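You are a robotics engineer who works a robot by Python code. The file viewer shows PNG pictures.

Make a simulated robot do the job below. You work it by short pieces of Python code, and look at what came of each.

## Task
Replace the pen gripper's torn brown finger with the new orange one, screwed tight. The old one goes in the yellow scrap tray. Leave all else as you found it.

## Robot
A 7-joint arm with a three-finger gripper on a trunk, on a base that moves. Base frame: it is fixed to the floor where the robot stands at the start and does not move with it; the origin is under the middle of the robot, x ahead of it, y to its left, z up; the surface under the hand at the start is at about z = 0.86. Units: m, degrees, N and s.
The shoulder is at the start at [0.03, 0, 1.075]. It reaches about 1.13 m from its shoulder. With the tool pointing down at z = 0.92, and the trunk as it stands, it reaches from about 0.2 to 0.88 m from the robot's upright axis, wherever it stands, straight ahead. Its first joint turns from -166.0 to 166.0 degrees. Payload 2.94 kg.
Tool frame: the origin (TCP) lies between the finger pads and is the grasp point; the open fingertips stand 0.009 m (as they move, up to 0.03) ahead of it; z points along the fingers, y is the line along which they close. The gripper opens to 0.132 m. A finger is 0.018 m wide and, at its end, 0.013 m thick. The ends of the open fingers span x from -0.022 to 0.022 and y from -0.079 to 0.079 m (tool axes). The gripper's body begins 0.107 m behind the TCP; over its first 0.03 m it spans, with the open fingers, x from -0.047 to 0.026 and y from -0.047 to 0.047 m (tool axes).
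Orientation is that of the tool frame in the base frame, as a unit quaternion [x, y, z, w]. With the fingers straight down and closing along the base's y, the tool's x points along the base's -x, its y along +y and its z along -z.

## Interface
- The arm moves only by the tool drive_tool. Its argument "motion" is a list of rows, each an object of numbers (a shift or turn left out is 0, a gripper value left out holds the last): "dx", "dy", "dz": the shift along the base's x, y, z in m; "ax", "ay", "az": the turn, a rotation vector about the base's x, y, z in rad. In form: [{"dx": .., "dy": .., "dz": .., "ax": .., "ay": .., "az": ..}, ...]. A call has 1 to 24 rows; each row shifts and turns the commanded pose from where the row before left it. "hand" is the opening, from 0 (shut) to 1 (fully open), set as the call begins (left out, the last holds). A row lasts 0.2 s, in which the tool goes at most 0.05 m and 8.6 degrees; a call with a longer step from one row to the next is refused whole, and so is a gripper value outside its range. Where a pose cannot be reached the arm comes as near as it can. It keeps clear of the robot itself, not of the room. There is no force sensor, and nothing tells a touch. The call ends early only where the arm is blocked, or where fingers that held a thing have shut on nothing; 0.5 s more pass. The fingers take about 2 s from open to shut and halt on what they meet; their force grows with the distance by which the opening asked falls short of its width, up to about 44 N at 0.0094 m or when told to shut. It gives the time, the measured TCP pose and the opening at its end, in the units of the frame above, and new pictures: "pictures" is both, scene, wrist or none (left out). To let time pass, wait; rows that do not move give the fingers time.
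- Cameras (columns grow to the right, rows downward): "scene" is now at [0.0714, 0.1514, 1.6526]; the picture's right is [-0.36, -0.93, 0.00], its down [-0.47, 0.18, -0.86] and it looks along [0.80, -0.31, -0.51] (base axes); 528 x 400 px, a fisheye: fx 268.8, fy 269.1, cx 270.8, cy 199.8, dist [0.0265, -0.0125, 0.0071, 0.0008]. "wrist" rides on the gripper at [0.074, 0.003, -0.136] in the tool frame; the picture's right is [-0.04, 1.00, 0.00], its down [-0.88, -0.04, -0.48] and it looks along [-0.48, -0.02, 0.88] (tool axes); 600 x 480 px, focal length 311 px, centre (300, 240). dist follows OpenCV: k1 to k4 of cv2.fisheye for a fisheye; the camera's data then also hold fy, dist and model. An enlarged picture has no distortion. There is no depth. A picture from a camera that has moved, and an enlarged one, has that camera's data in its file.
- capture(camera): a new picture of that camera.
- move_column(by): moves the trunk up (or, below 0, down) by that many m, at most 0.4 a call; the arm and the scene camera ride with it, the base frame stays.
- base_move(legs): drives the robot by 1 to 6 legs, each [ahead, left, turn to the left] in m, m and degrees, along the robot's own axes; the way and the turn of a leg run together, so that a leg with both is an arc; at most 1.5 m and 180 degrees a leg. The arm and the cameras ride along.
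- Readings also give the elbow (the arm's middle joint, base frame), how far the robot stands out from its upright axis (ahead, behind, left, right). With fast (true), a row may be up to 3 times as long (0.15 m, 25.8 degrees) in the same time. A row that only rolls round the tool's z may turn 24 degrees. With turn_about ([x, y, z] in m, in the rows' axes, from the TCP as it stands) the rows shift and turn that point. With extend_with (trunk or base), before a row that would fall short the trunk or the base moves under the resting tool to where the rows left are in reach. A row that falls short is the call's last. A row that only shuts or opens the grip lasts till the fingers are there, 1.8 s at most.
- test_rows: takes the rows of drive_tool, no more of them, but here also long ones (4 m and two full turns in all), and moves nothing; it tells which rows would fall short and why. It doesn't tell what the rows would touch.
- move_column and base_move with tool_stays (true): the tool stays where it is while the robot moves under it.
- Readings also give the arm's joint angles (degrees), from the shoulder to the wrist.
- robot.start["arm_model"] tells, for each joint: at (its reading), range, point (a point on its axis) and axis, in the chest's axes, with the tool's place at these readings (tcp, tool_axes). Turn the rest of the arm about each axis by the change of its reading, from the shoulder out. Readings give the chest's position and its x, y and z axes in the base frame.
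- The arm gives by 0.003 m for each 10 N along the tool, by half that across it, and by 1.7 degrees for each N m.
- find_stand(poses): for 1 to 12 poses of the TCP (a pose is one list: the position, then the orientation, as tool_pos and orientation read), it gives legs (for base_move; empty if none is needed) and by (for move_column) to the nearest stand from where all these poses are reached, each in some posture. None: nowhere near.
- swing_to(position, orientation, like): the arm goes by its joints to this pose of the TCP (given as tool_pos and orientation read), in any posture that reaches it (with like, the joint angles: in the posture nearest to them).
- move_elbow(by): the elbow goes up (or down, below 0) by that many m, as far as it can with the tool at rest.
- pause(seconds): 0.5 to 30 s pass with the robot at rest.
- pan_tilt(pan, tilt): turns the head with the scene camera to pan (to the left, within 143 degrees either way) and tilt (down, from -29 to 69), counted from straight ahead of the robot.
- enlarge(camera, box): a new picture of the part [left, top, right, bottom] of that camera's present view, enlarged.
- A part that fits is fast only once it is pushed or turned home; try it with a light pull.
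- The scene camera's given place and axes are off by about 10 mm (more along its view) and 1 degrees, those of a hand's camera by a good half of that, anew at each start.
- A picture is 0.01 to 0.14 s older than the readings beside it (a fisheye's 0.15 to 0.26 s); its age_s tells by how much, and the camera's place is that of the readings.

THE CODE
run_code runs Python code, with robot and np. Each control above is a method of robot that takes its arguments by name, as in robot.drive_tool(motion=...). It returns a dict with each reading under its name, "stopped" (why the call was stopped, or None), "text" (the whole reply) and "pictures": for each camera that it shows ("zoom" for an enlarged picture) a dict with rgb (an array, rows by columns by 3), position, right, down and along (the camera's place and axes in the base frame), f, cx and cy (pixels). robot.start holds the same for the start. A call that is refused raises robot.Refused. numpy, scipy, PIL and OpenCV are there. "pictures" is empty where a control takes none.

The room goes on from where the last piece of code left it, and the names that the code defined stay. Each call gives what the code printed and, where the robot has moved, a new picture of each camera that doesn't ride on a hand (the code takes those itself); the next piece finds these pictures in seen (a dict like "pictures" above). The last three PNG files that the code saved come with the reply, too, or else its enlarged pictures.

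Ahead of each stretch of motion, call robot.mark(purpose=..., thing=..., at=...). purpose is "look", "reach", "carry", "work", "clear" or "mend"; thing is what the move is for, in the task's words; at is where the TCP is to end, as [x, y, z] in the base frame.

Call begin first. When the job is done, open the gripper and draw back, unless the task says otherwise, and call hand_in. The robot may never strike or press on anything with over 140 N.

Request:
begin()

```text
The code runs in /workdir/runs/start0.
time: 0.0
tool_pos: [0.4606, -0.271, 1.2157]
orientation: [0.0, 1.0, -0.001, 0.001]
finger_gap: 0.1319
joint angles: [32.3, -2.5, 18.1, 82.3, 0.0, 81.9, -32.2]
elbow: [0.1099, -0.0506, 1.501]
trunk travel left (down, up): [-0.139, 0.401]
robot x, y, heading: [-0.0023, 0.0019, 0.1]
stands out: [0.515, 0.297, 0.272, 0.36]
chest position: [0.0031, -0.0011, 1.0742]
chest axes: [[1.0, 0.0, -0.0031], [0.0, 1.0, 0.0007], [0.0031, -0.0007, 1.0]]
head pan, tilt: [-21.3, 30.3]
at 0 s; pictures: scene
```

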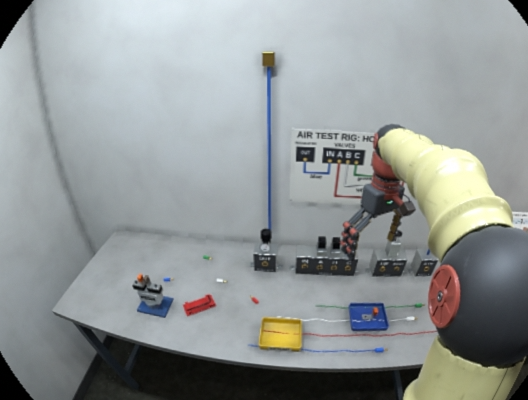

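```python
print(robot.start.keys())
print(robot.start['text'])
print(robot.start['arm_model'])
from PIL import Image
def save(p,name,s=1):
    im=Image.fromarray(np.asarray(p['rgb']).astype('uint8'))
    if s!=1: im=im.resize((int(im.width*s),int(im.height*s)),Image.LANCZOS)
    im.save(name)
r=robot.capture(camera='wrist'); print(r.keys()); save(r['pictures']['wrist'],'w.png',1.5)
print({k:v for k,v in r['pictures']['wrist'].items() if k!='rgb'})
r=robot.enlarge(camera='scene',box=[110,240,270,360]); save(r['pictures']['zoom'],'a.png')
r=robot.enlarge(camera='scene',box=[270,210,450,360]); save(r['pictures']['zoom'],'b.png')
print({k:v for k,v in r['pictures']['zoom'].items() if k!='rgb'}, r['pictures']['zoom']['rgb'].shape)
```

```text
dict_keys(['stopped', 'text', 'time', 'tool_pos', 'orientation', 'finger_gap', 'joint angles', 'elbow', 'trunk travel left (down, up)', 'robot x, y, heading', 'stands out', 'chest position', 'chest axes', 'head pan, tilt', 'pictures', 'arm_model'])
time: 0.0
tool_pos: [0.4606, -0.271, 1.2157]
orientation: [0.0, 1.0, -0.001, 0.001]
finger_gap: 0.1319
joint angles: [32.3, -2.5, 18.1, 82.3, 0.0, 81.9, -32.2]
elbow: [0.1099, -0.0506, 1.501]
trunk travel left (down, up): [-0.139, 0.401]
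robot x, y, heading: [-0.0023, 0.0019, 0.1]
stands out: [0.515, 0.297, 0.272, 0.36]
chest position: [0.0031, -0.0011, 1.0742]
chest axes: [[1.0, 0.0, -0.0031], [0.0, 1.0, 0.0007], [0.0031, -0.0007, 1.0]]
head pan, tilt: [-21.3, 30.3]
{'at': [32.33, -2.46, 18.1, 82.27, 0.04, 81.9, -32.19], 'range': [[-164.0, 164.0], [-84.0, 118.0], [-26.0, 95.0], [2.0, 147.0], [-164.0, 164.0], [-115.0, 115.0], [-172.0, 172.0]], 'point': [[0.0272, 0.0006, -0.1768], [0.0267, 0.0007, 0.0012], [0.0179, 0.006, 0.2245], [0.1021, -0.0475, 0.4289], [0.2174, -0.1205, 0.4523], [0.4524, -0.2692, 0.4145], [0.4529, -0.2693, 0.3445]], 'axis': [[0.0031, -0.0007, -1.0], [0.5348, 0.845, 0.0011], [0.5348, 0.845, 0.0011], [0.5348, 0.845, 0.0011], [0.8374, -0.5298, -0.1348], [0.5348, 0.845, 0.0017], [0.0061, -0.0019, -1.0]], 'slides': [False, False, False, False, False, False, False], 'tcp': [0.4541, -0.2697, 0.1465], 'tool_axes': [[-1.0, 0.0024, -0.0062], [0.0024, 1.0, -0.0018], [0.0061, -0.0019, -1.0]]}
dict_keys(['stopped', 'text', 'taken', 'pictures'])
{'position': array([ 0.3883, -0.2674,  1.3522]), 'right': array([ 4.58e-02,  9.99e-01, -6.00e-04]), 'down': array([ 0.8786, -0.0401,  0.4758]), 'along': array([ 0.4753, -0.0223, -0.8795]), 'f': 311.0, 'cx': 300.0, 'cy': 240.0, 'age_s': 0.029}
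{'position': array([0.0714, 0.1514, 1.6526]), 'right': array([-3.626e-01, -9.320e-01,  5.000e-04]), 'down': array([-0.4729,  0.1835, -0.8618]), 'along': array([ 0.8031, -0.3127, -0.5073]), 'f': 583.9, 'cx': 1.7, 'cy': 17.8, 'age_s': 0.178} (528, 528, 3)
at 0 s; pictures: w.png, a.png, b.png
```

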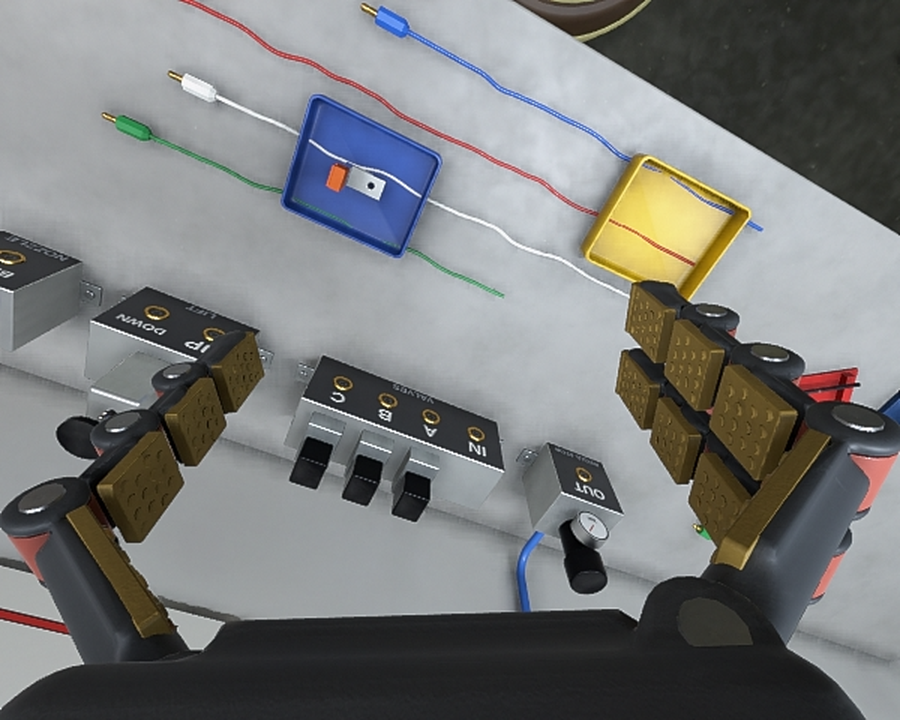

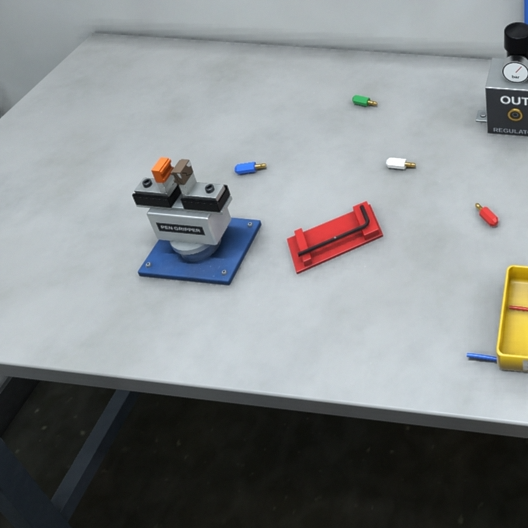

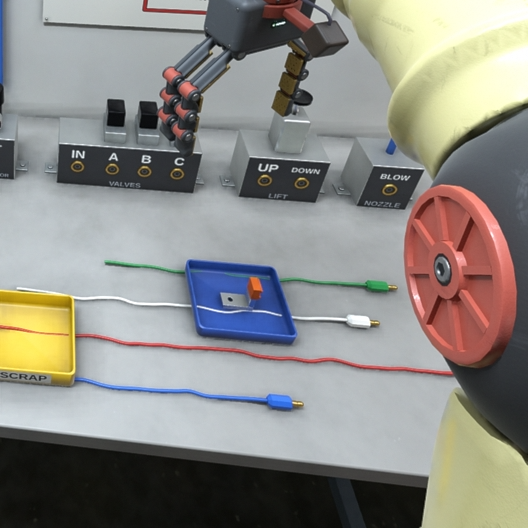

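```python
Z={}
def zoom(cam,box,name,s=1.6):
    r=robot.enlarge(camera=cam,box=box); p=r['pictures']['zoom']; save(p,name+'.png',s); Z[name]=p; return p
zoom('scene',[125,267,180,322],'g0')
zoom('scene',[175,282,225,332],'k0')
zoom('scene',[285,120,385,220],'post')
```

```text
at 0 s; pictures: g0.png, k0.png, post.png
```

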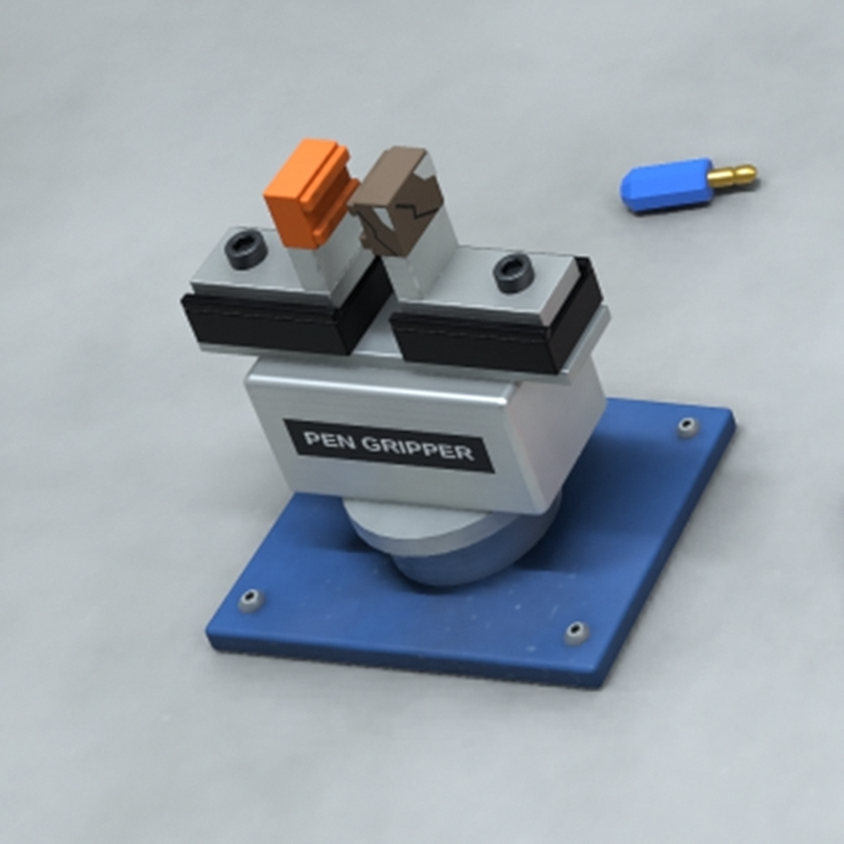

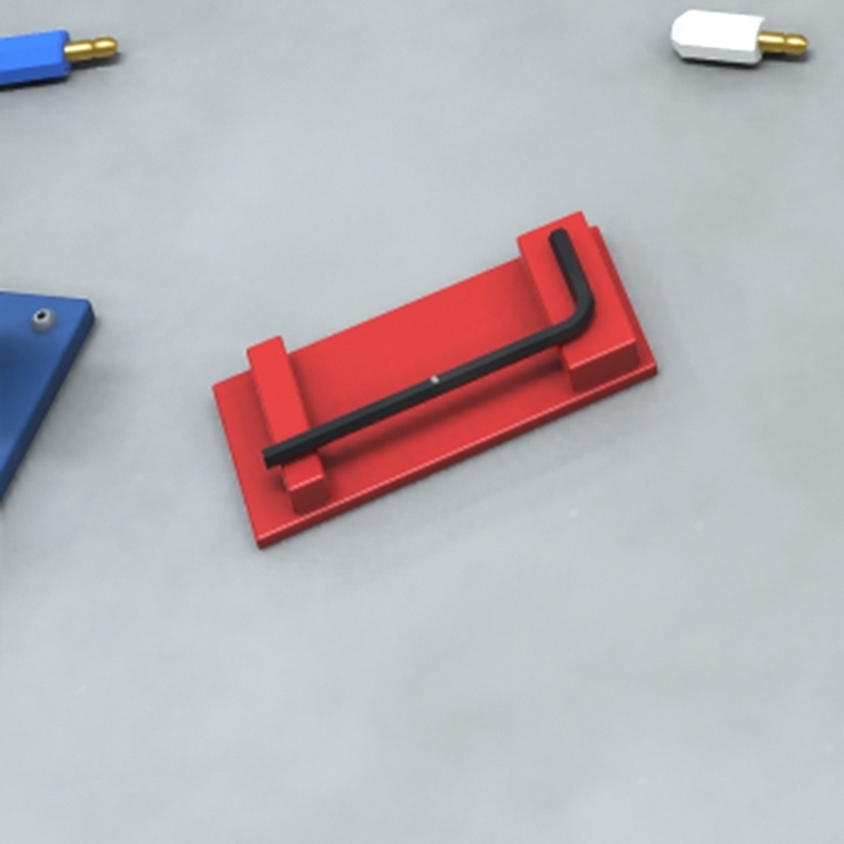

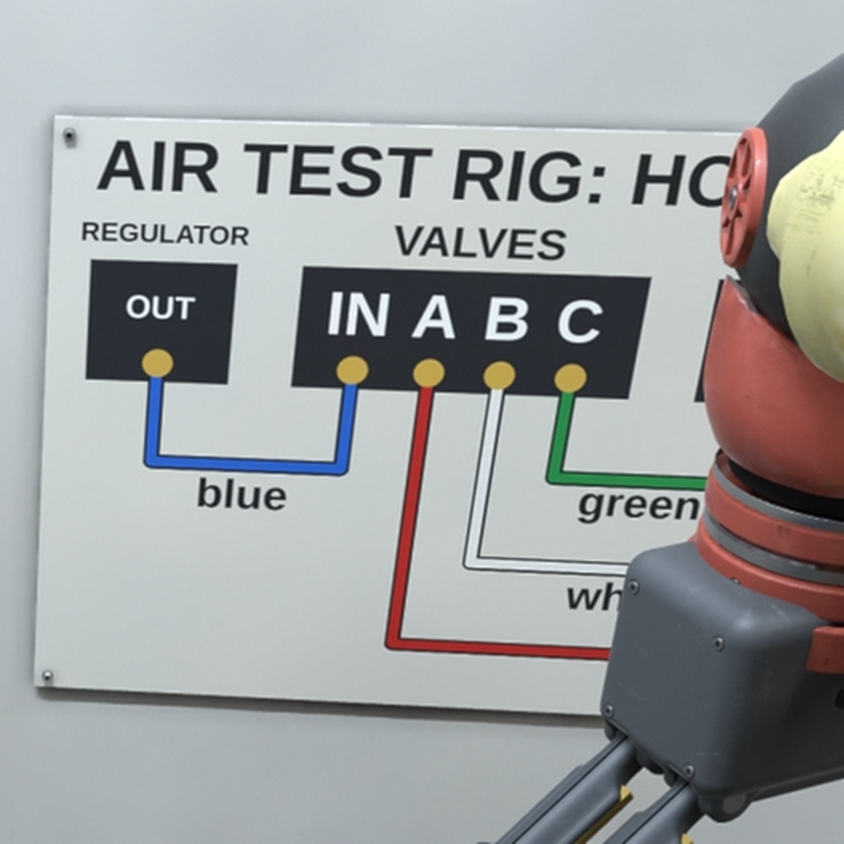

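```python
zoom('wrist',[190,75,290,165],'nf0')
zoom('scene',[345,292,395,342],'nf1')
zoom('scene',[478,190,528,250],'post2')
```

```text
at 0 s; pictures: nf0.png, nf1.png, post2.png
```

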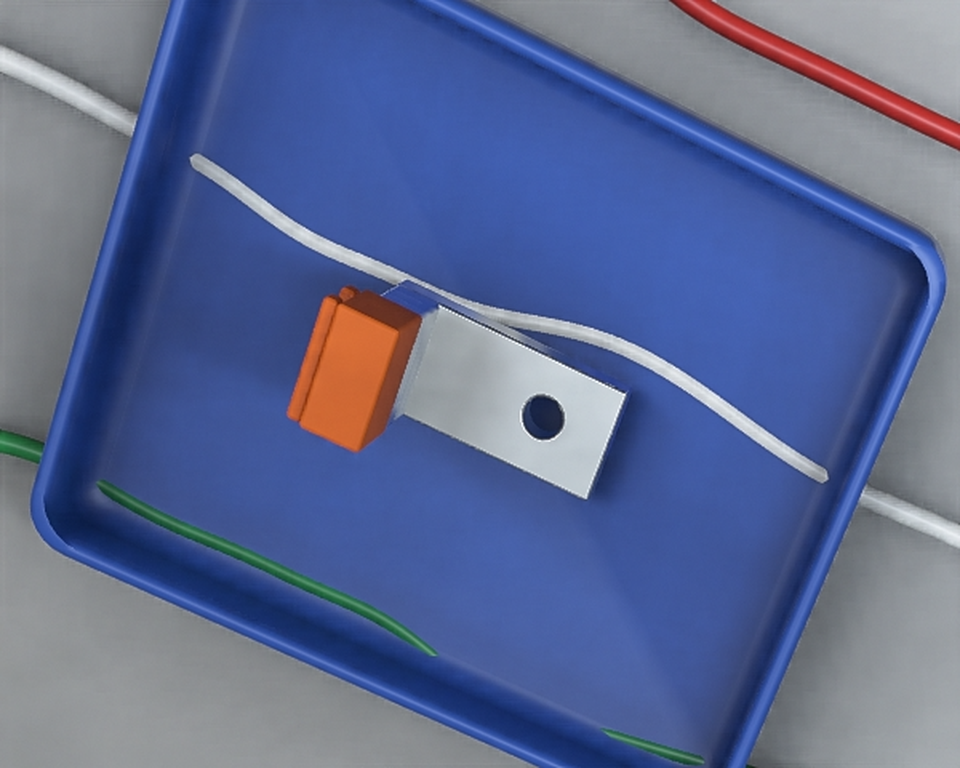

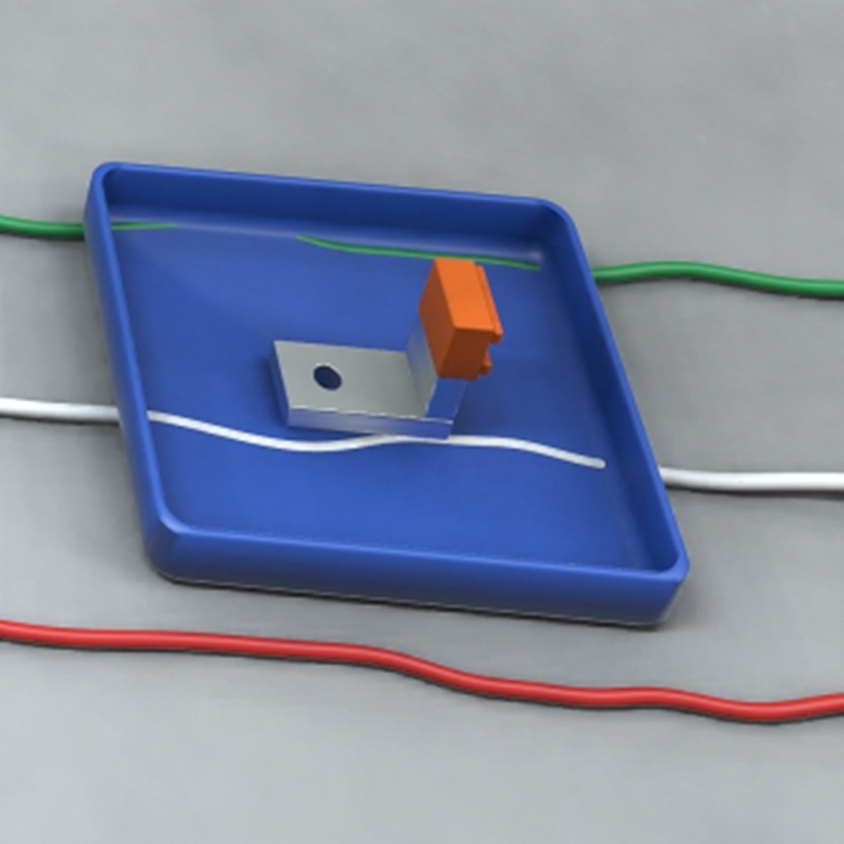

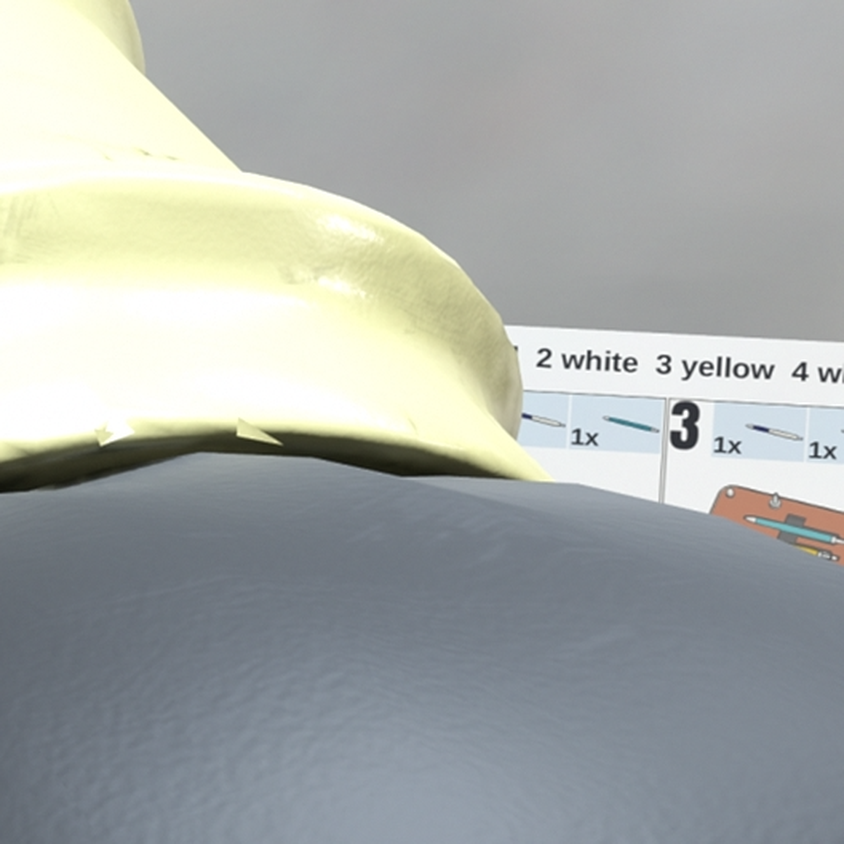

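```python
from scipy.spatial.transform import Rotation as Rot
def ray(p,u,v,s=1.6):
    u=(u+0.5)/s-0.5; v=(v+0.5)/s-0.5
    d=np.array(p['along'])+np.array(p['right'])*(u-p['cx'])/p['f']+np.array(p['down'])*(v-p['cy'])/p['f']
    return np.array(p['position']),d/np.linalg.norm(d)
def onz(p,u,v,z,s=1.6):
    o,d=ray(p,u,v,s); return o+d*(z-o[2])/d[2]
def tri(*rays):
    A=np.zeros((3,3));b=np.zeros(3)
    for o,d in rays:
        M=np.eye(3)-np.outer(d,d);A+=M;b+=M@o
    x=np.linalg.solve(A,b)
    return x,[round(float(np.linalg.norm(np.cross(x-o,d))),4) for o,d in rays]
def proj(p,X,s=1.6):
    d=np.array(X)-p['position']; z=d@p['along']
    return np.array([(p['cx']+p['f']*(d@p['right'])/z+0.5)*s-0.5,(p['cy']+p['f']*(d@p['down'])/z+0.5)*s-0.5])
np.set_printoptions(precision=4,suppress=True)
print('hole',tri(ray(Z['nf0'],543,416),ray(Z['nf1'],327,376)))
print('c1',tri(ray(Z['nf0'],587,497),ray(Z['nf1'],275,341)))
print('c2',tri(ray(Z['nf0'],625,393),ray(Z['nf1'],289,409)))
print('top',tri(ray(Z['nf0'],358,450),ray(Z['nf1'],435,260)))
for z in (0.866,0.87):
  print([onz(Z['nf0'],u,v,z) for u,v in [(543,416),(587,497),(625,393),(440,306),(403,413)]])
print('plate',[onz(Z['g0'],u,v,0.868) for u,v in [(207,632),(602,672),(736,410)]])
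print('key',[onz(Z['k0'],u,v,0.878) for u,v in [(266,459),(435,380),(590,322),(558,235)]])
print('rest',[onz(Z['k0'],u,v,0.864) for u,v in [(214,386),(258,541),(657,366)]])
for z in (0.93,0.95,0.97):print('screws',[onz(Z['g0'],u,v,z) for u,v in [(243,243),(513,268)]])
sc=robot.start['pictures']['scene']; print({k:v for k,v in sc.items() if k!='rgb'})
zoom('scene',[135,272,170,302],'g1')
```

```text
hole (array([ 0.4491, -0.3527,  0.8585]), [0.005, 0.005])
c1 (array([ 0.4629, -0.3465,  0.8587]), [0.0051, 0.0051])
c2 (array([ 0.4463, -0.3382,  0.856 ]), [0.005, 0.005])
top (array([ 0.4477, -0.3772,  0.8978]), [0.0053, 0.0053])
[array([ 0.4522, -0.3485,  0.866 ]), array([ 0.466 , -0.3425,  0.866 ]), array([ 0.4492, -0.3339,  0.866 ]), array([ 0.4338, -0.3638,  0.866 ]), array([ 0.4506, -0.3727,  0.866 ])]
[array([ 0.4517, -0.3479,  0.87  ]), array([ 0.4654, -0.3419,  0.87  ]), array([ 0.4487, -0.3334,  0.87  ]), array([ 0.4335, -0.363 ,  0.87  ]), array([ 0.4501, -0.3718,  0.87  ])]
plate [array([0.7459, 0.4171, 0.868 ]), array([0.6906, 0.3095, 0.868 ]), array([0.7705, 0.2694, 0.868 ])]
key [array([0.6904, 0.2261, 0.878 ]), array([0.699 , 0.1795, 0.878 ]), array([0.7024, 0.1355, 0.878 ]), array([0.736 , 0.1391, 0.878 ])]
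rest [array([0.7312, 0.2392, 0.864 ]), array([0.6763, 0.2317, 0.864 ]), array([0.6919, 0.1197, 0.864 ])]
screws [array([0.834 , 0.3987, 0.93  ]), array([0.7936, 0.3211, 0.93  ])]
screws [array([0.8129, 0.3919, 0.95  ]), array([0.7736, 0.3164, 0.95  ])]
screws [array([0.7918, 0.385 , 0.97  ]), array([0.7536, 0.3117, 0.97  ])]
{'position': array([0.0714, 0.1514, 1.6526]), 'right': array([-0.3626, -0.932 ,  0.0005]), 'down': array([-0.4729,  0.1835, -0.8618]), 'along': array([ 0.8031, -0.3127, -0.5073]), 'f': 268.8, 'cx': 270.8, 'cy': 199.8, 'fy': 269.1, 'dist': array([ 0.0265, -0.0125,  0.0071,  0.0008]), 'model': 'fisheye', 'age_s': 0.178}
at 0 s; pictures: g1.png
```

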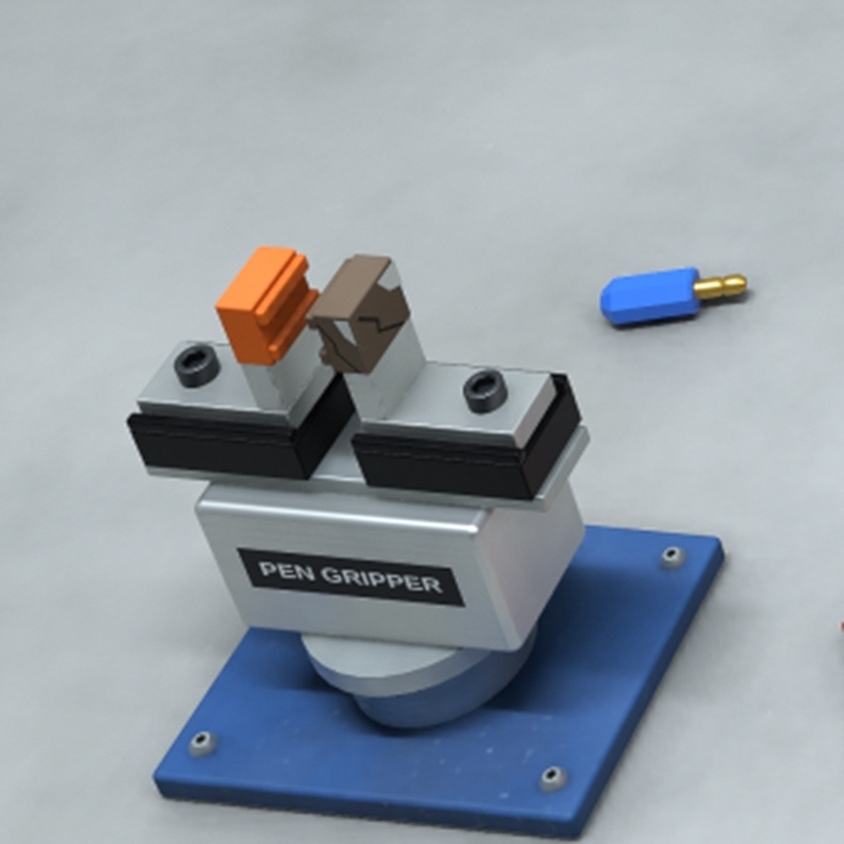

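```python
zoom('wrist',[390,170,570,370],'f2')
zoom('wrist',[20,200,200,380],'f1')
zoom('scene',[332,175,422,265],'hand')
def fray(p,u,v):
    import cv2
    K=np.array([[p['f'],0,p['cx']],[0,p['fy'],p['cy']],[0,0,1]])
    x=cv2.fisheye.undistortPoints(np.array([[[u,v]]],float),K,np.array(p['dist']))[0,0]
    d=p['along']+p['right']*x[0]+p['down']*x[1]; return p['position'],d/np.linalg.norm(d)
def fz(p,u,v,z):
    o,d=fray(p,u,v); return o+d*(z-o[2])/d[2]
for uv in [(54,311),(150,345),(300,367),(420,365),(113,231),(281,334),(368,317)]: print(uv,fz(sc,*uv,0.86))
```

```text
(54, 311) [0.8174 0.8029 0.86  ]
(150, 345) [0.5904 0.3773 0.86  ]
(300, 367) [ 0.3699 -0.0596  0.86  ]
(420, 365) [ 0.1861 -0.4047  0.86  ]
(113, 231) [1.3253 0.5708 0.86  ]
(281, 334) [ 0.5047 -0.0536  0.86  ]
(368, 317) [ 0.4384 -0.3618  0.86  ]
at 0 s; pictures: f2.png, f1.png, hand.png
```

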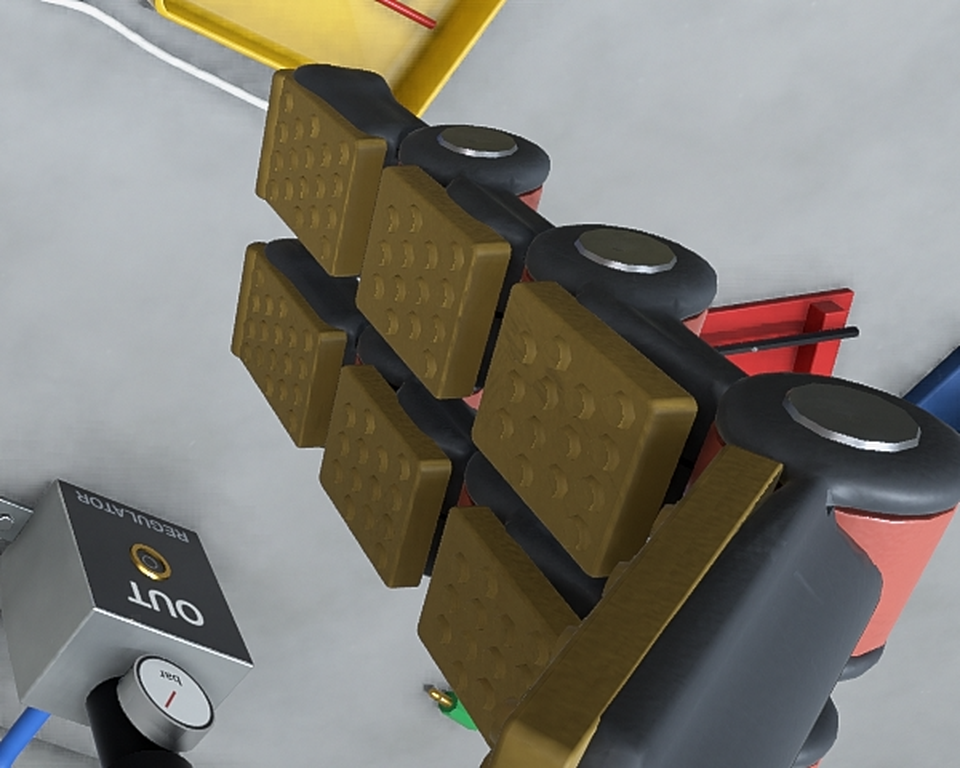

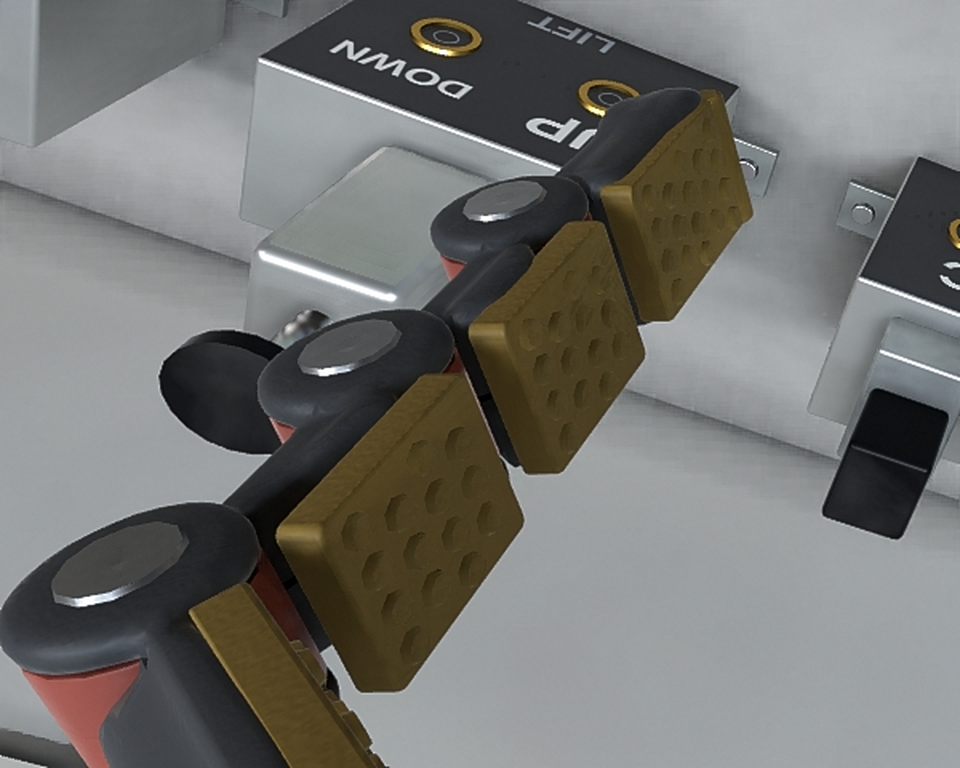

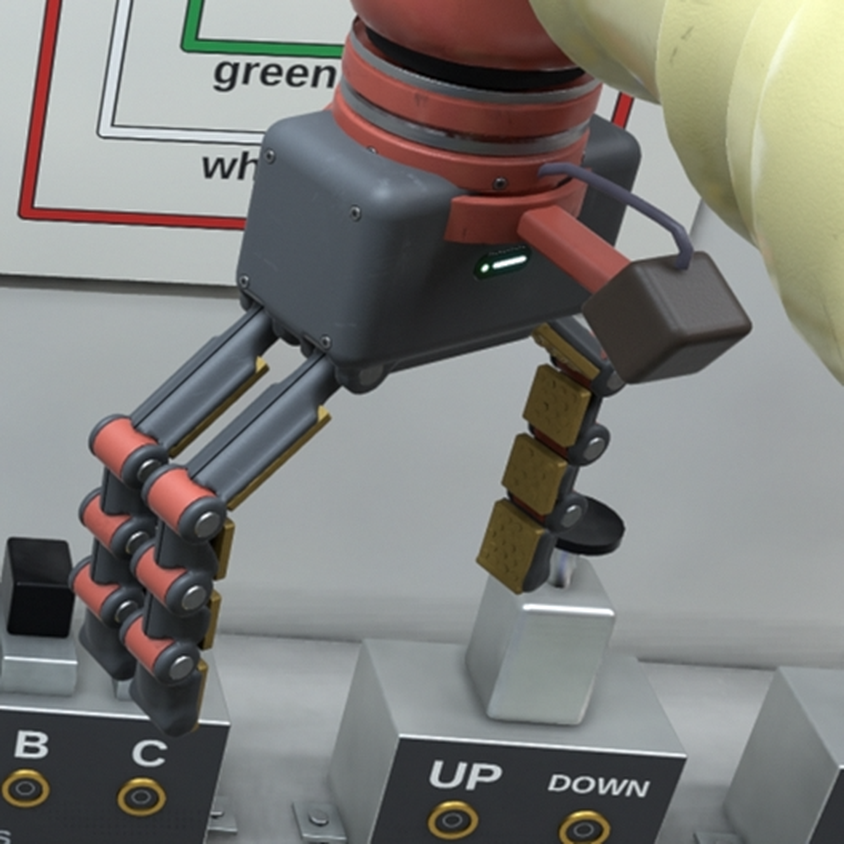

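```python
AM=robot.start['arm_model']
q0=np.array(AM['at']);PT=np.array(AM['point']);AX=np.array(AM['axis']);RG=np.array(AM['range'])
AX=AX/np.linalg.norm(AX,axis=1)[:,None]
def fk(q):
    R=np.eye(3);t=np.zeros(3);ps=[];axs=[]
    for i in range(7):
        ps.append(R@PT[i]+t);axs.append(R@AX[i])
        Ri=Rot.from_rotvec(AX[i]*np.radians(q[i]-q0[i])).as_matrix()
        t=t+R@(PT[i]-Ri@PT[i]);R=R@Ri
    return R@np.array(AM['tcp'])+t,R@np.array(AM['tool_axes']).T,np.array(ps),np.array(axs)
def ik(q,p,R,n=60):
    q=q.copy()
    for _ in range(n):
        x,Rc,ps,axs=fk(q)
        e=np.r_[p-x,0.3*Rot.from_matrix(R@Rc.T).as_rotvec()]
        if np.linalg.norm(e)<1e-4:break
        J=np.vstack([np.cross(axs,x-ps).T,0.3*axs.T])
        dq=J.T@np.linalg.solve(J@J.T+1e-4*np.eye(6),e)
        dq*=min(1,0.2/np.abs(dq).max())
        q=np.clip(q+np.degrees(dq),RG[:,0],RG[:,1])
    return q,np.linalg.norm(e)
def hd(a): return np.array([np.cos(np.radians(a)),np.sin(np.radians(a)),0])
def Rtool(xh,tilt=0):
    # tool x at heading xh; tool z leaning toward heading xh+90 by tilt
    x=hd(xh); z=np.array([0,0,-1.])*np.cos(np.radians(tilt))+hd(xh+90)*np.sin(np.radians(tilt))
    return np.column_stack([x,np.cross(z,x),z])
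def simpath(q,chest,wps):
    for name,p,R in wps:
        x,Rc,_,_=fk(q); p=np.array(p)-chest; rv=Rot.from_matrix(R@Rc.T).as_rotvec(); m=999
        for s in np.linspace(0,1,21)[1:]:
            q,e=ik(q,x+(p-x)*s,Rot.from_rotvec(rv*s).as_matrix()@Rc); m=min(m,abs(q[5]))
        print(name,np.round(q),round(e,4),'min j6',round(m))
    return q
S=np.array([0.742,0.309,0.98])
for v,dz in [(0,0),(0.42,0),(0.42,-0.1)]:
    print('stand',v,dz)
    ch=np.array([0.003+0.4509*v,0.8926*v,1.074+dz])
    w=[('above',[0.68,0.2,1.08],Rtool(-82.5,0)),('pick',[0.69,0.18,0.9],Rtool(-82.5,30)),('lift',[0.68,0.2,1.05],Rtool(-60,35))]
    for ps in (60,90,120): 
        R=Rtool(ps-90,60); w.append(('ins%d'%ps,S+[0,0,0.03]-R[:,0]*0.045-R[:,2]*0.02,R))
    w.append(('vert',S+[0,0,0.05],Rtool(30,0)))
    w.append(('blue',[0.445,-0.37,0.91],Rtool(0,0)))
    simpath(q0,ch,w)
```

```text
stand 0 0
above [-17.  24.  18.  63.   0.  75. -81.] 0.0 min j6 73
pick [-17.  10.  42.  85. -19.  15. -63.] 0.0 min j6 15
lift [ -13.   -0.   35.   88.   23.   25. -125.] 0.0 min j6 14
ins60 [ -12.  -18.   95.   29.   69.   44. -172.] 0.098 min j6 24
ins90 [  -5.   13.   92.    2.   61.   80. -172.] 0.1108 min j6 46
ins120 [  -5.   50.   49.    2.   56.  110. -172.] 0.1707 min j6 81
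vert [ -23.   39.   45.    2.    0.   94. -172.] 0.0766 min j6 94
blue [  42.  -17.   92.   38.   -0.   66. -172.] 0.26 min j6 66
stand 0.42 0
above [  21.   -5.   27.   94.   -0.   64. -118.] 0.0001 min j6 64
pick [  32.  -22.   65.   96.   49.   25. -172.] 0.0001 min j6 24
lift [  38.  -50.   92.   66.   37.   63. -172.] 0.0005 min j6 26
ins60 [  36.  -50.   95.   59.   62.   83. -172.] 0.1902 min j6 64
ins90 [  35.  -24.   95.   19.   53.  108. -172.] 0.2418 min j6 84
ins120 [  28.   19.   90.    2.   40.  115. -172.] 0.3221 min j6 109
vert [   7.  -29.   95.   33.    0.   81. -172.] 0.237 min j6 81
blue [  73.   39.   49.   12.   -0.   79. -172.] 0.4245 min j6 72
stand 0.42 -0.1
above [  21.   -5.   21.   87.   -0.   77. -118.] 0.0 min j6 77
pick [  32.  -18.   43.  106.   39.   31. -160.] 0.0 min j6 31
lift [  38.  -31.   53.   86.   37.   62. -172.] 0.0018 min j6 32
ins60 [  36.  -52.   95.   53.   60.   88. -172.] 0.1288 min j6 65
ins90 [  34.  -25.   95.    9.   56.  115. -172.] 0.1973 min j6 89
ins120 [  29.   17.   83.    2.   47.  115. -172.] 0.3002 min j6 115
vert [   7.  -27.   95.   17.    0.   95. -172.] 0.2371 min j6 95
blue [  73.   39.   45.    6.   -0.   90. -172.] 0.4246 min j6 85
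at 0 s; pictures: none, as the robot has not moved
```

```python
for v,dz in [(0.5,0),(0.5,0.12),(0.53,0),(0.5,0.2)]:
    print('stand',v,dz)
    ch=np.array([0.003+0.4509*v,0.8926*v,1.074+dz])
    w=[('a',[0.68,0.18,1.15],Rtool(90,0)),('b',[0.68,0.18,1.1],Rtool(0,20)),('c',[0.68,0.18,1.0],Rtool(-50,30)),('pick',[0.69,0.18,0.9],Rtool(-82.5,30)),('lift',[0.68,0.18,0.95],Rtool(-82.5,30)),('lift',[0.68,0.2,1.05],Rtool(-50,45))]
    for ps in (60,90,110): 
        R=Rtool(ps-90,60); w.append(('ins%d'%ps,S+[0,0,0.03]-R[:,0]*0.045-R[:,2]*0.02,R))
    for xh,t in ((20,40),(20,20),(20,0),(100,0),(188,0)):
        R=Rtool(xh,t); w.append(('v%d %d'%(xh,t),S+[0,0,0.03]-R[:,0]*0.045-R[:,2]*0.02,R))
    w.append(('blue',[0.445,-0.37,0.91],Rtool(243,0)))
    simpath(q0,ch,w)
```

```text
stand 0.5 0
a [32. -4. 23. 88. -0. 73. 58.] 0.0 min j6 73
b [ 40.   5.  23.  85.  15.  80. 135.] 0.0 min j6 74
c [ 48.  -2.  32. 101.  38.  54. 158.] 0.0 min j6 54
pick [ 43.  -5.  43. 108.  60.  27. 167.] 0.0 min j6 27
lift [ 44.  -2.  28. 117.  54.  29. 172.] 0.0001 min j6 27
lift [ 53.  -0.  25. 108.  52.  63. 146.] 0.0001 min j6 31
ins60 [ 46.   5.  31. 108.  60.  75. 127.] 0.0001 min j6 64
ins90 [ 41.  20.  25.  89.  41.  93. 123.] 0.0001 min j6 76
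ins110 [ 36.  29.  21.  78.  30. 104. 117.] 0.0 min j6 94
v20 40 [ 33.  18.  23.  85.  23.  89. 120.] 0.0 min j6 89
v20 20 [ 27.   6.  24.  93.  14.  72. 127.] 0.0001 min j6 72
v20 0 [ 19.  -4.  26. 102.  -0.  57. 141.] 0.0 min j6 57
v100 0 [20.  3. 25. 94. -0. 59. 60.] 0.0 min j6 57
v188 0 [ 14.   6.  24.  91.  -0.  60. -22.] 0.0 min j6 59
blue [  77.   65.    4.   32.   -0.   79. -140.] 0.0 min j6 55
stand 0.5 0.12
a [32. -3. 30. 94. -0. 58. 58.] 0.0 min j6 58
b [ 40.   8.  29.  90.  16.  67. 132.] 0.0 min j6 59
c [ 48.   5.  40. 100.  46.  44. 146.] 0.0 min j6 44
pick [ 43.   1.  59.  98.  84.  23. 140.] 0.0 min j6 23
lift [ 44.  -1.  50. 105.  76.  24. 148.] 0.0 min j6 23
lift [ 53.   1.  43. 100.  58.  56. 134.] 0.0 min j6 25
ins60 [ 46.   8.  49.  97.  62.  70. 117.] 0.0001 min j6 57
ins90 [ 41.  23.  41.  79.  41.  87. 117.] 0.0001 min j6 71
ins110 [ 36.  33.  36.  68.  29.  97. 113.] 0.0 min j6 87
v20 40 [ 33.  19.  39.  77.  23.  80. 116.] 0.0 min j6 80
v20 20 [ 27.   5.  42.  87.  15.  62. 124.] 0.0001 min j6 62
v20 0 [ 19.  -6.  46.  96.  -0.  45. 141.] 0.0 min j6 45
v100 0 [20.  2. 44. 87. -0. 47. 60.] 0.0 min j6 45
v188 0 [ 14.   5.  43.  84.  -0.  49. -22.] 0.0 min j6 48
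blue [  77.   68.   14.   27.   -0.   71. -140.] 0.0 min j6 45
stand 0.53 0
a [36. -3. 22. 88. -0. 73. 55.] 0.0 min j6 73
b [ 43.   6.  23.  84.  15.  81. 133.] 0.0 min j6 74
c [ 51.  -1.  32.  99.  37.  56. 156.] 0.0 min j6 56
pick [ 47.  -4.  42. 107.  58.  29. 165.] 0.0 min j6 29
lift [ 48.  -5.  34. 112.  51.  32. 172.] 0.0001 min j6 29
lift [ 56.  -2.  31. 101.  50.  66. 146.] 0.0001 min j6 34
ins60 [ 49.   2.  36. 102.  57.  78. 128.] 0.0001 min j6 67
ins90 [ 44.  18.  31.  84.  39.  96. 122.] 0.0001 min j6 79
ins110 [ 39.  28.  27.  73.  28. 107. 116.] 0.0 min j6 96
v20 40 [ 36.  15.  29.  80.  21.  91. 118.] 0.0 min j6 91
v20 20 [ 30.   3.  31.  89.  13.  74. 124.] 0.0001 min j6 74
v20 0 [ 23.  -9.  34.  98.  -0.  58. 137.] 0.0001 min j6 58
v100 0 [23. -1. 32. 89. -0. 60. 57.] 0.0 min j6 58
v188 0 [ 17.   2.  31.  87.  -0.  61. -25.] 0.0 min j6 60
blue [  78.   83.  -11.   16.   -0.   91. -141.] 0.0017 min j6 57
stand 0.5 0.2
a [32.  1. 35. 96. -0. 49. 58.] 0.0 min j6 49
b [ 40.  13.  33.  90.  18.  59. 129.] 0.0 min j6 50
c [ 48.  12.  45.  97.  53.  38. 136.] 0.0 min j6 38
pick [ 43.   7.  68.  88.  97.  23. 126.] 0.0 min j6 23
lift [ 44.   3.  61.  96.  91.  23. 131.] 0.0 min j6 23
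lift [ 53.   7.  50.  96.  63.  52. 126.] 0.0 min j6 24
ins60 [ 46.  16.  55.  90.  65.  67. 111.] 0.0001 min j6 53
ins90 [ 41.  30.  45.  74.  41.  82. 113.] 0.0001 min j6 68
ins110 [ 36.  39.  39.  63.  29.  93. 110.] 0.0 min j6 83
v20 40 [ 33.  24.  44.  73.  24.  74. 113.] 0.0 min j6 74
v20 20 [ 27.  10.  48.  84.  17.  54. 121.] 0.0001 min j6 54
v20 0 [ 19.  -1.  52.  93.  -0.  36. 141.] 0.0 min j6 36
v100 0 [20.  6. 50. 85. -0. 40. 60.] 0.0 min j6 36
v188 0 [ 14.   9.  48.  82.  -0.  41. -22.] 0.0 min j6 40
blue [  77.   75.   14.   23.   -0.   68. -140.] 0.0 min j6 38
at 0 s; pictures: none, as the robot has not moved
```

```python
zoom('scene',[250,305,315,360],'yt0'); zoom('wrist',[380,90,510,215],'yt1')
robot.mark(purpose='look',thing='floor and bench in front of the pen gripper',at=list(robot.start['tool_pos']))
r=robot.pan_tilt(pan=0,tilt=56); print(r['text'])
zoom('scene',[160,140,260,220],'g2')
```

```text
time: 1.3
tool_pos: [0.4606, -0.2707, 1.2154]
orientation: [0.0, 1.0, -0.001, 0.0]
finger_gap: 0.1319
joint angles: [32.3, -2.4, 18.1, 82.3, 0.0, 81.9, -32.2]
elbow: [0.1099, -0.0506, 1.501]
trunk travel left (down, up): [-0.139, 0.401]
robot x, y, heading: [-0.0023, 0.0019, 0.1]
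stands out: [0.516, 0.297, 0.272, 0.359]
chest position: [0.0031, -0.0011, 1.0742]
chest axes: [[1.0, 0.0, -0.0031], [0.0, 1.0, 0.0007], [0.0031, -0.0007, 1.0]]
head pan, tilt: [0.0, 56.0]
at 1 s; pictures: scene, yt0.png, yt1.png, g2.png
```

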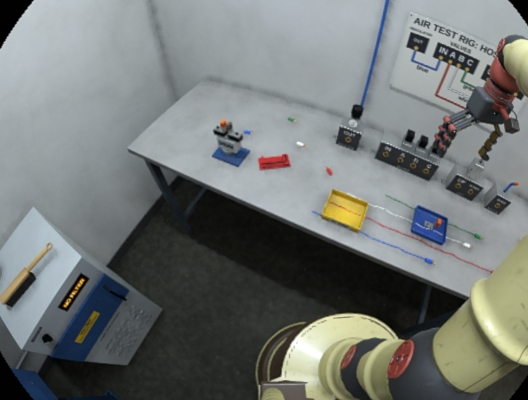

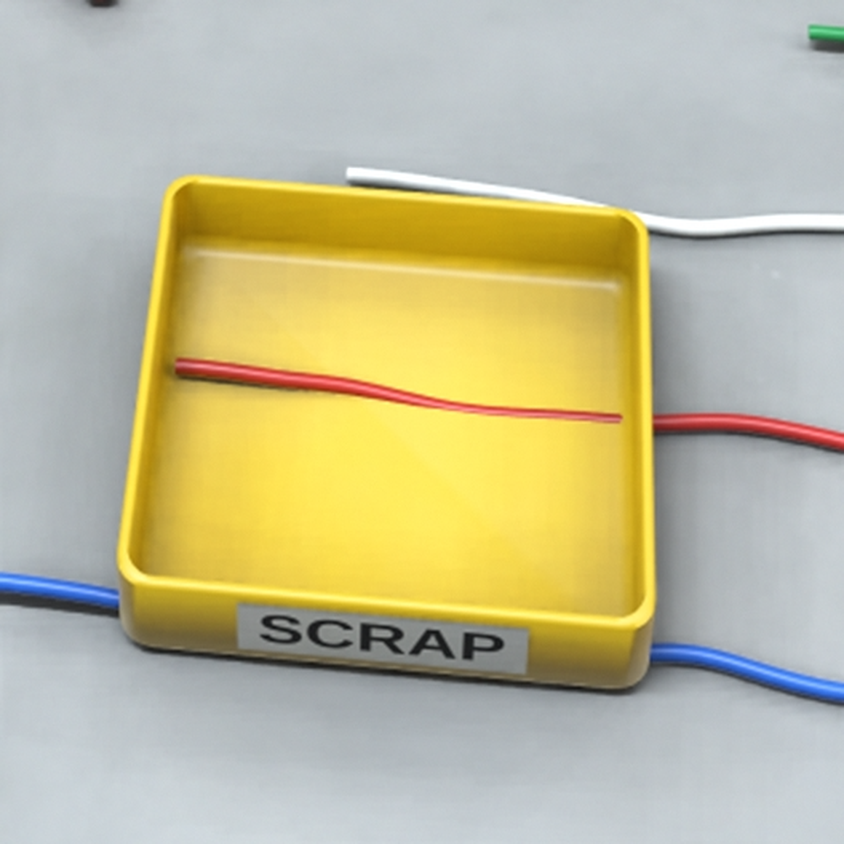

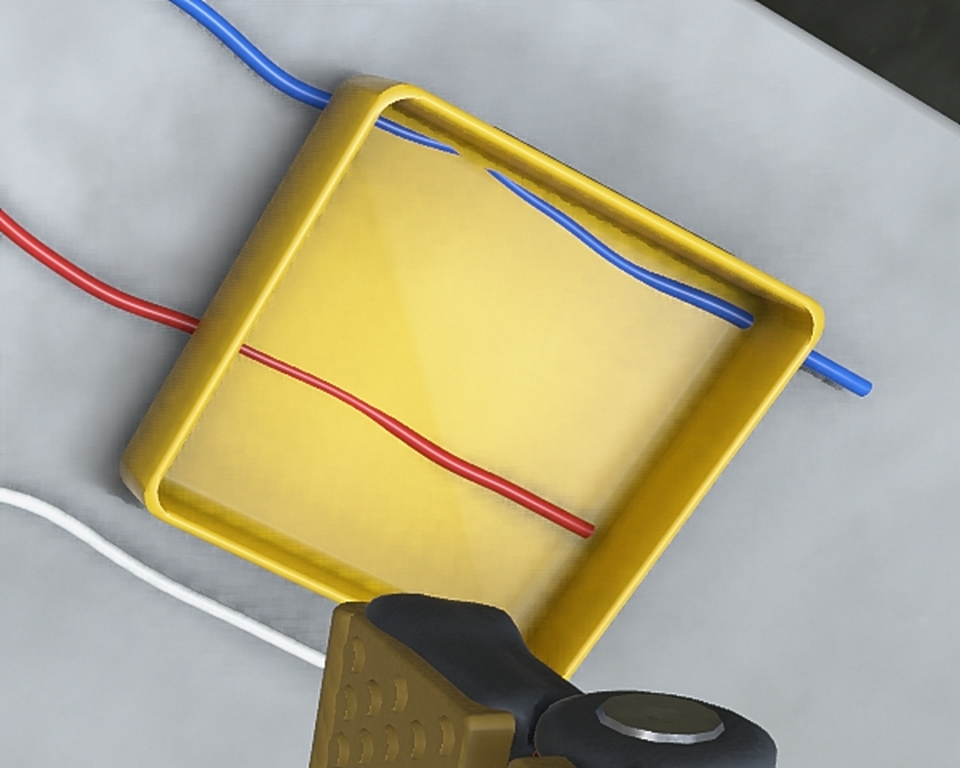

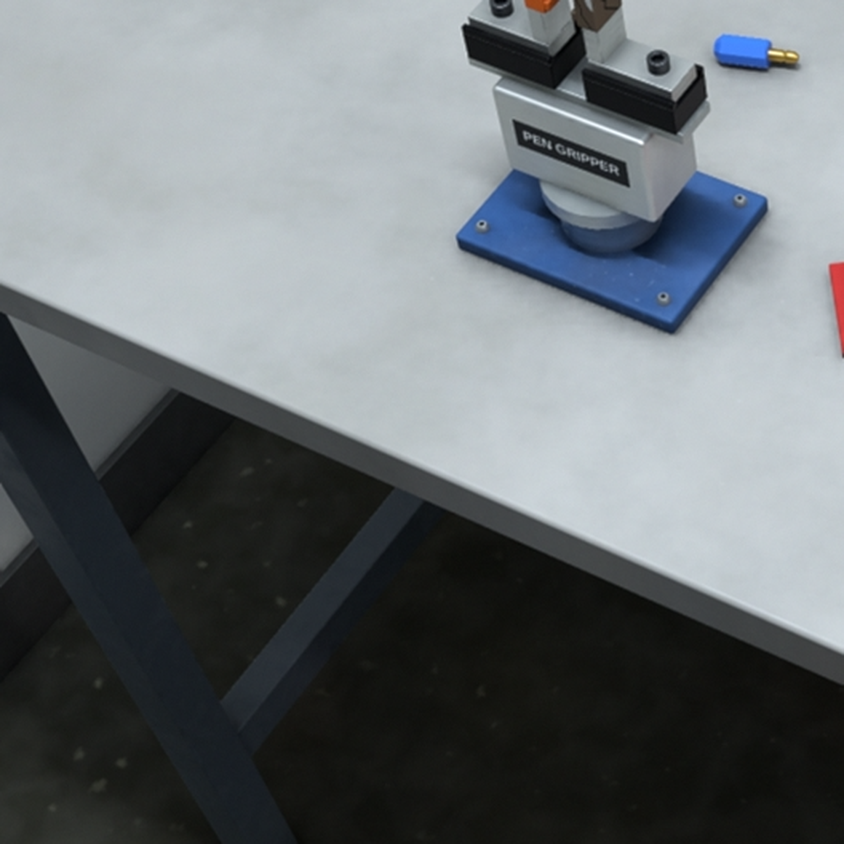

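```python
s=seen['scene']; print(s['position'])
for uv in [(162,309),(127,365),(256,385)]: print(uv,fz(s,*uv,0.0),fz(s,*uv,0.08))
for z in (0.6,0.7,0.8,0.9):
  print(z,[fz(s,*uv,z) for uv in [(82,257),(22,348),(35,208),(50,397)]])
zoom('scene',[0,200,200,400],'cab')
zoom('scene',[200,115,260,175],'g3')
zoom('scene',[250,135,300,185],'k1')
```

```text
[0.0544 0.1888 1.611 ]
(162, 309) [0.3232 0.8618 0.    ] [0.3099 0.8284 0.08  ]
(127, 365) [-0.0629  1.0568  0.    ] [-0.057   1.0137  0.08  ]
(256, 385) [-0.0935  0.2716  0.    ] [-0.0861  0.2674  0.08  ]
0.6 [array([0.4113, 1.0711, 0.6   ]), array([-0.0866,  1.3337,  0.6   ]), array([0.6749, 1.5767, 0.6   ]), array([-0.2533,  1.1077,  0.6   ])]
0.7 [array([0.376 , 0.9838, 0.7   ]), array([-0.0726,  1.2204,  0.7   ]), array([0.6136, 1.4394, 0.7   ]), array([-0.2228,  1.0169,  0.7   ])]
0.8 [array([0.3407, 0.8965, 0.8   ]), array([-0.0587,  1.1072,  0.8   ]), array([0.5522, 1.3021, 0.8   ]), array([-0.1924,  0.926 ,  0.8   ])]
0.9 [array([0.3054, 0.8093, 0.9   ]), array([-0.0448,  0.9939,  0.9   ]), array([0.4908, 1.1649, 0.9   ]), array([-0.162 ,  0.8351,  0.9   ])]
at 1 s; pictures: cab.png, g3.png, k1.png
```

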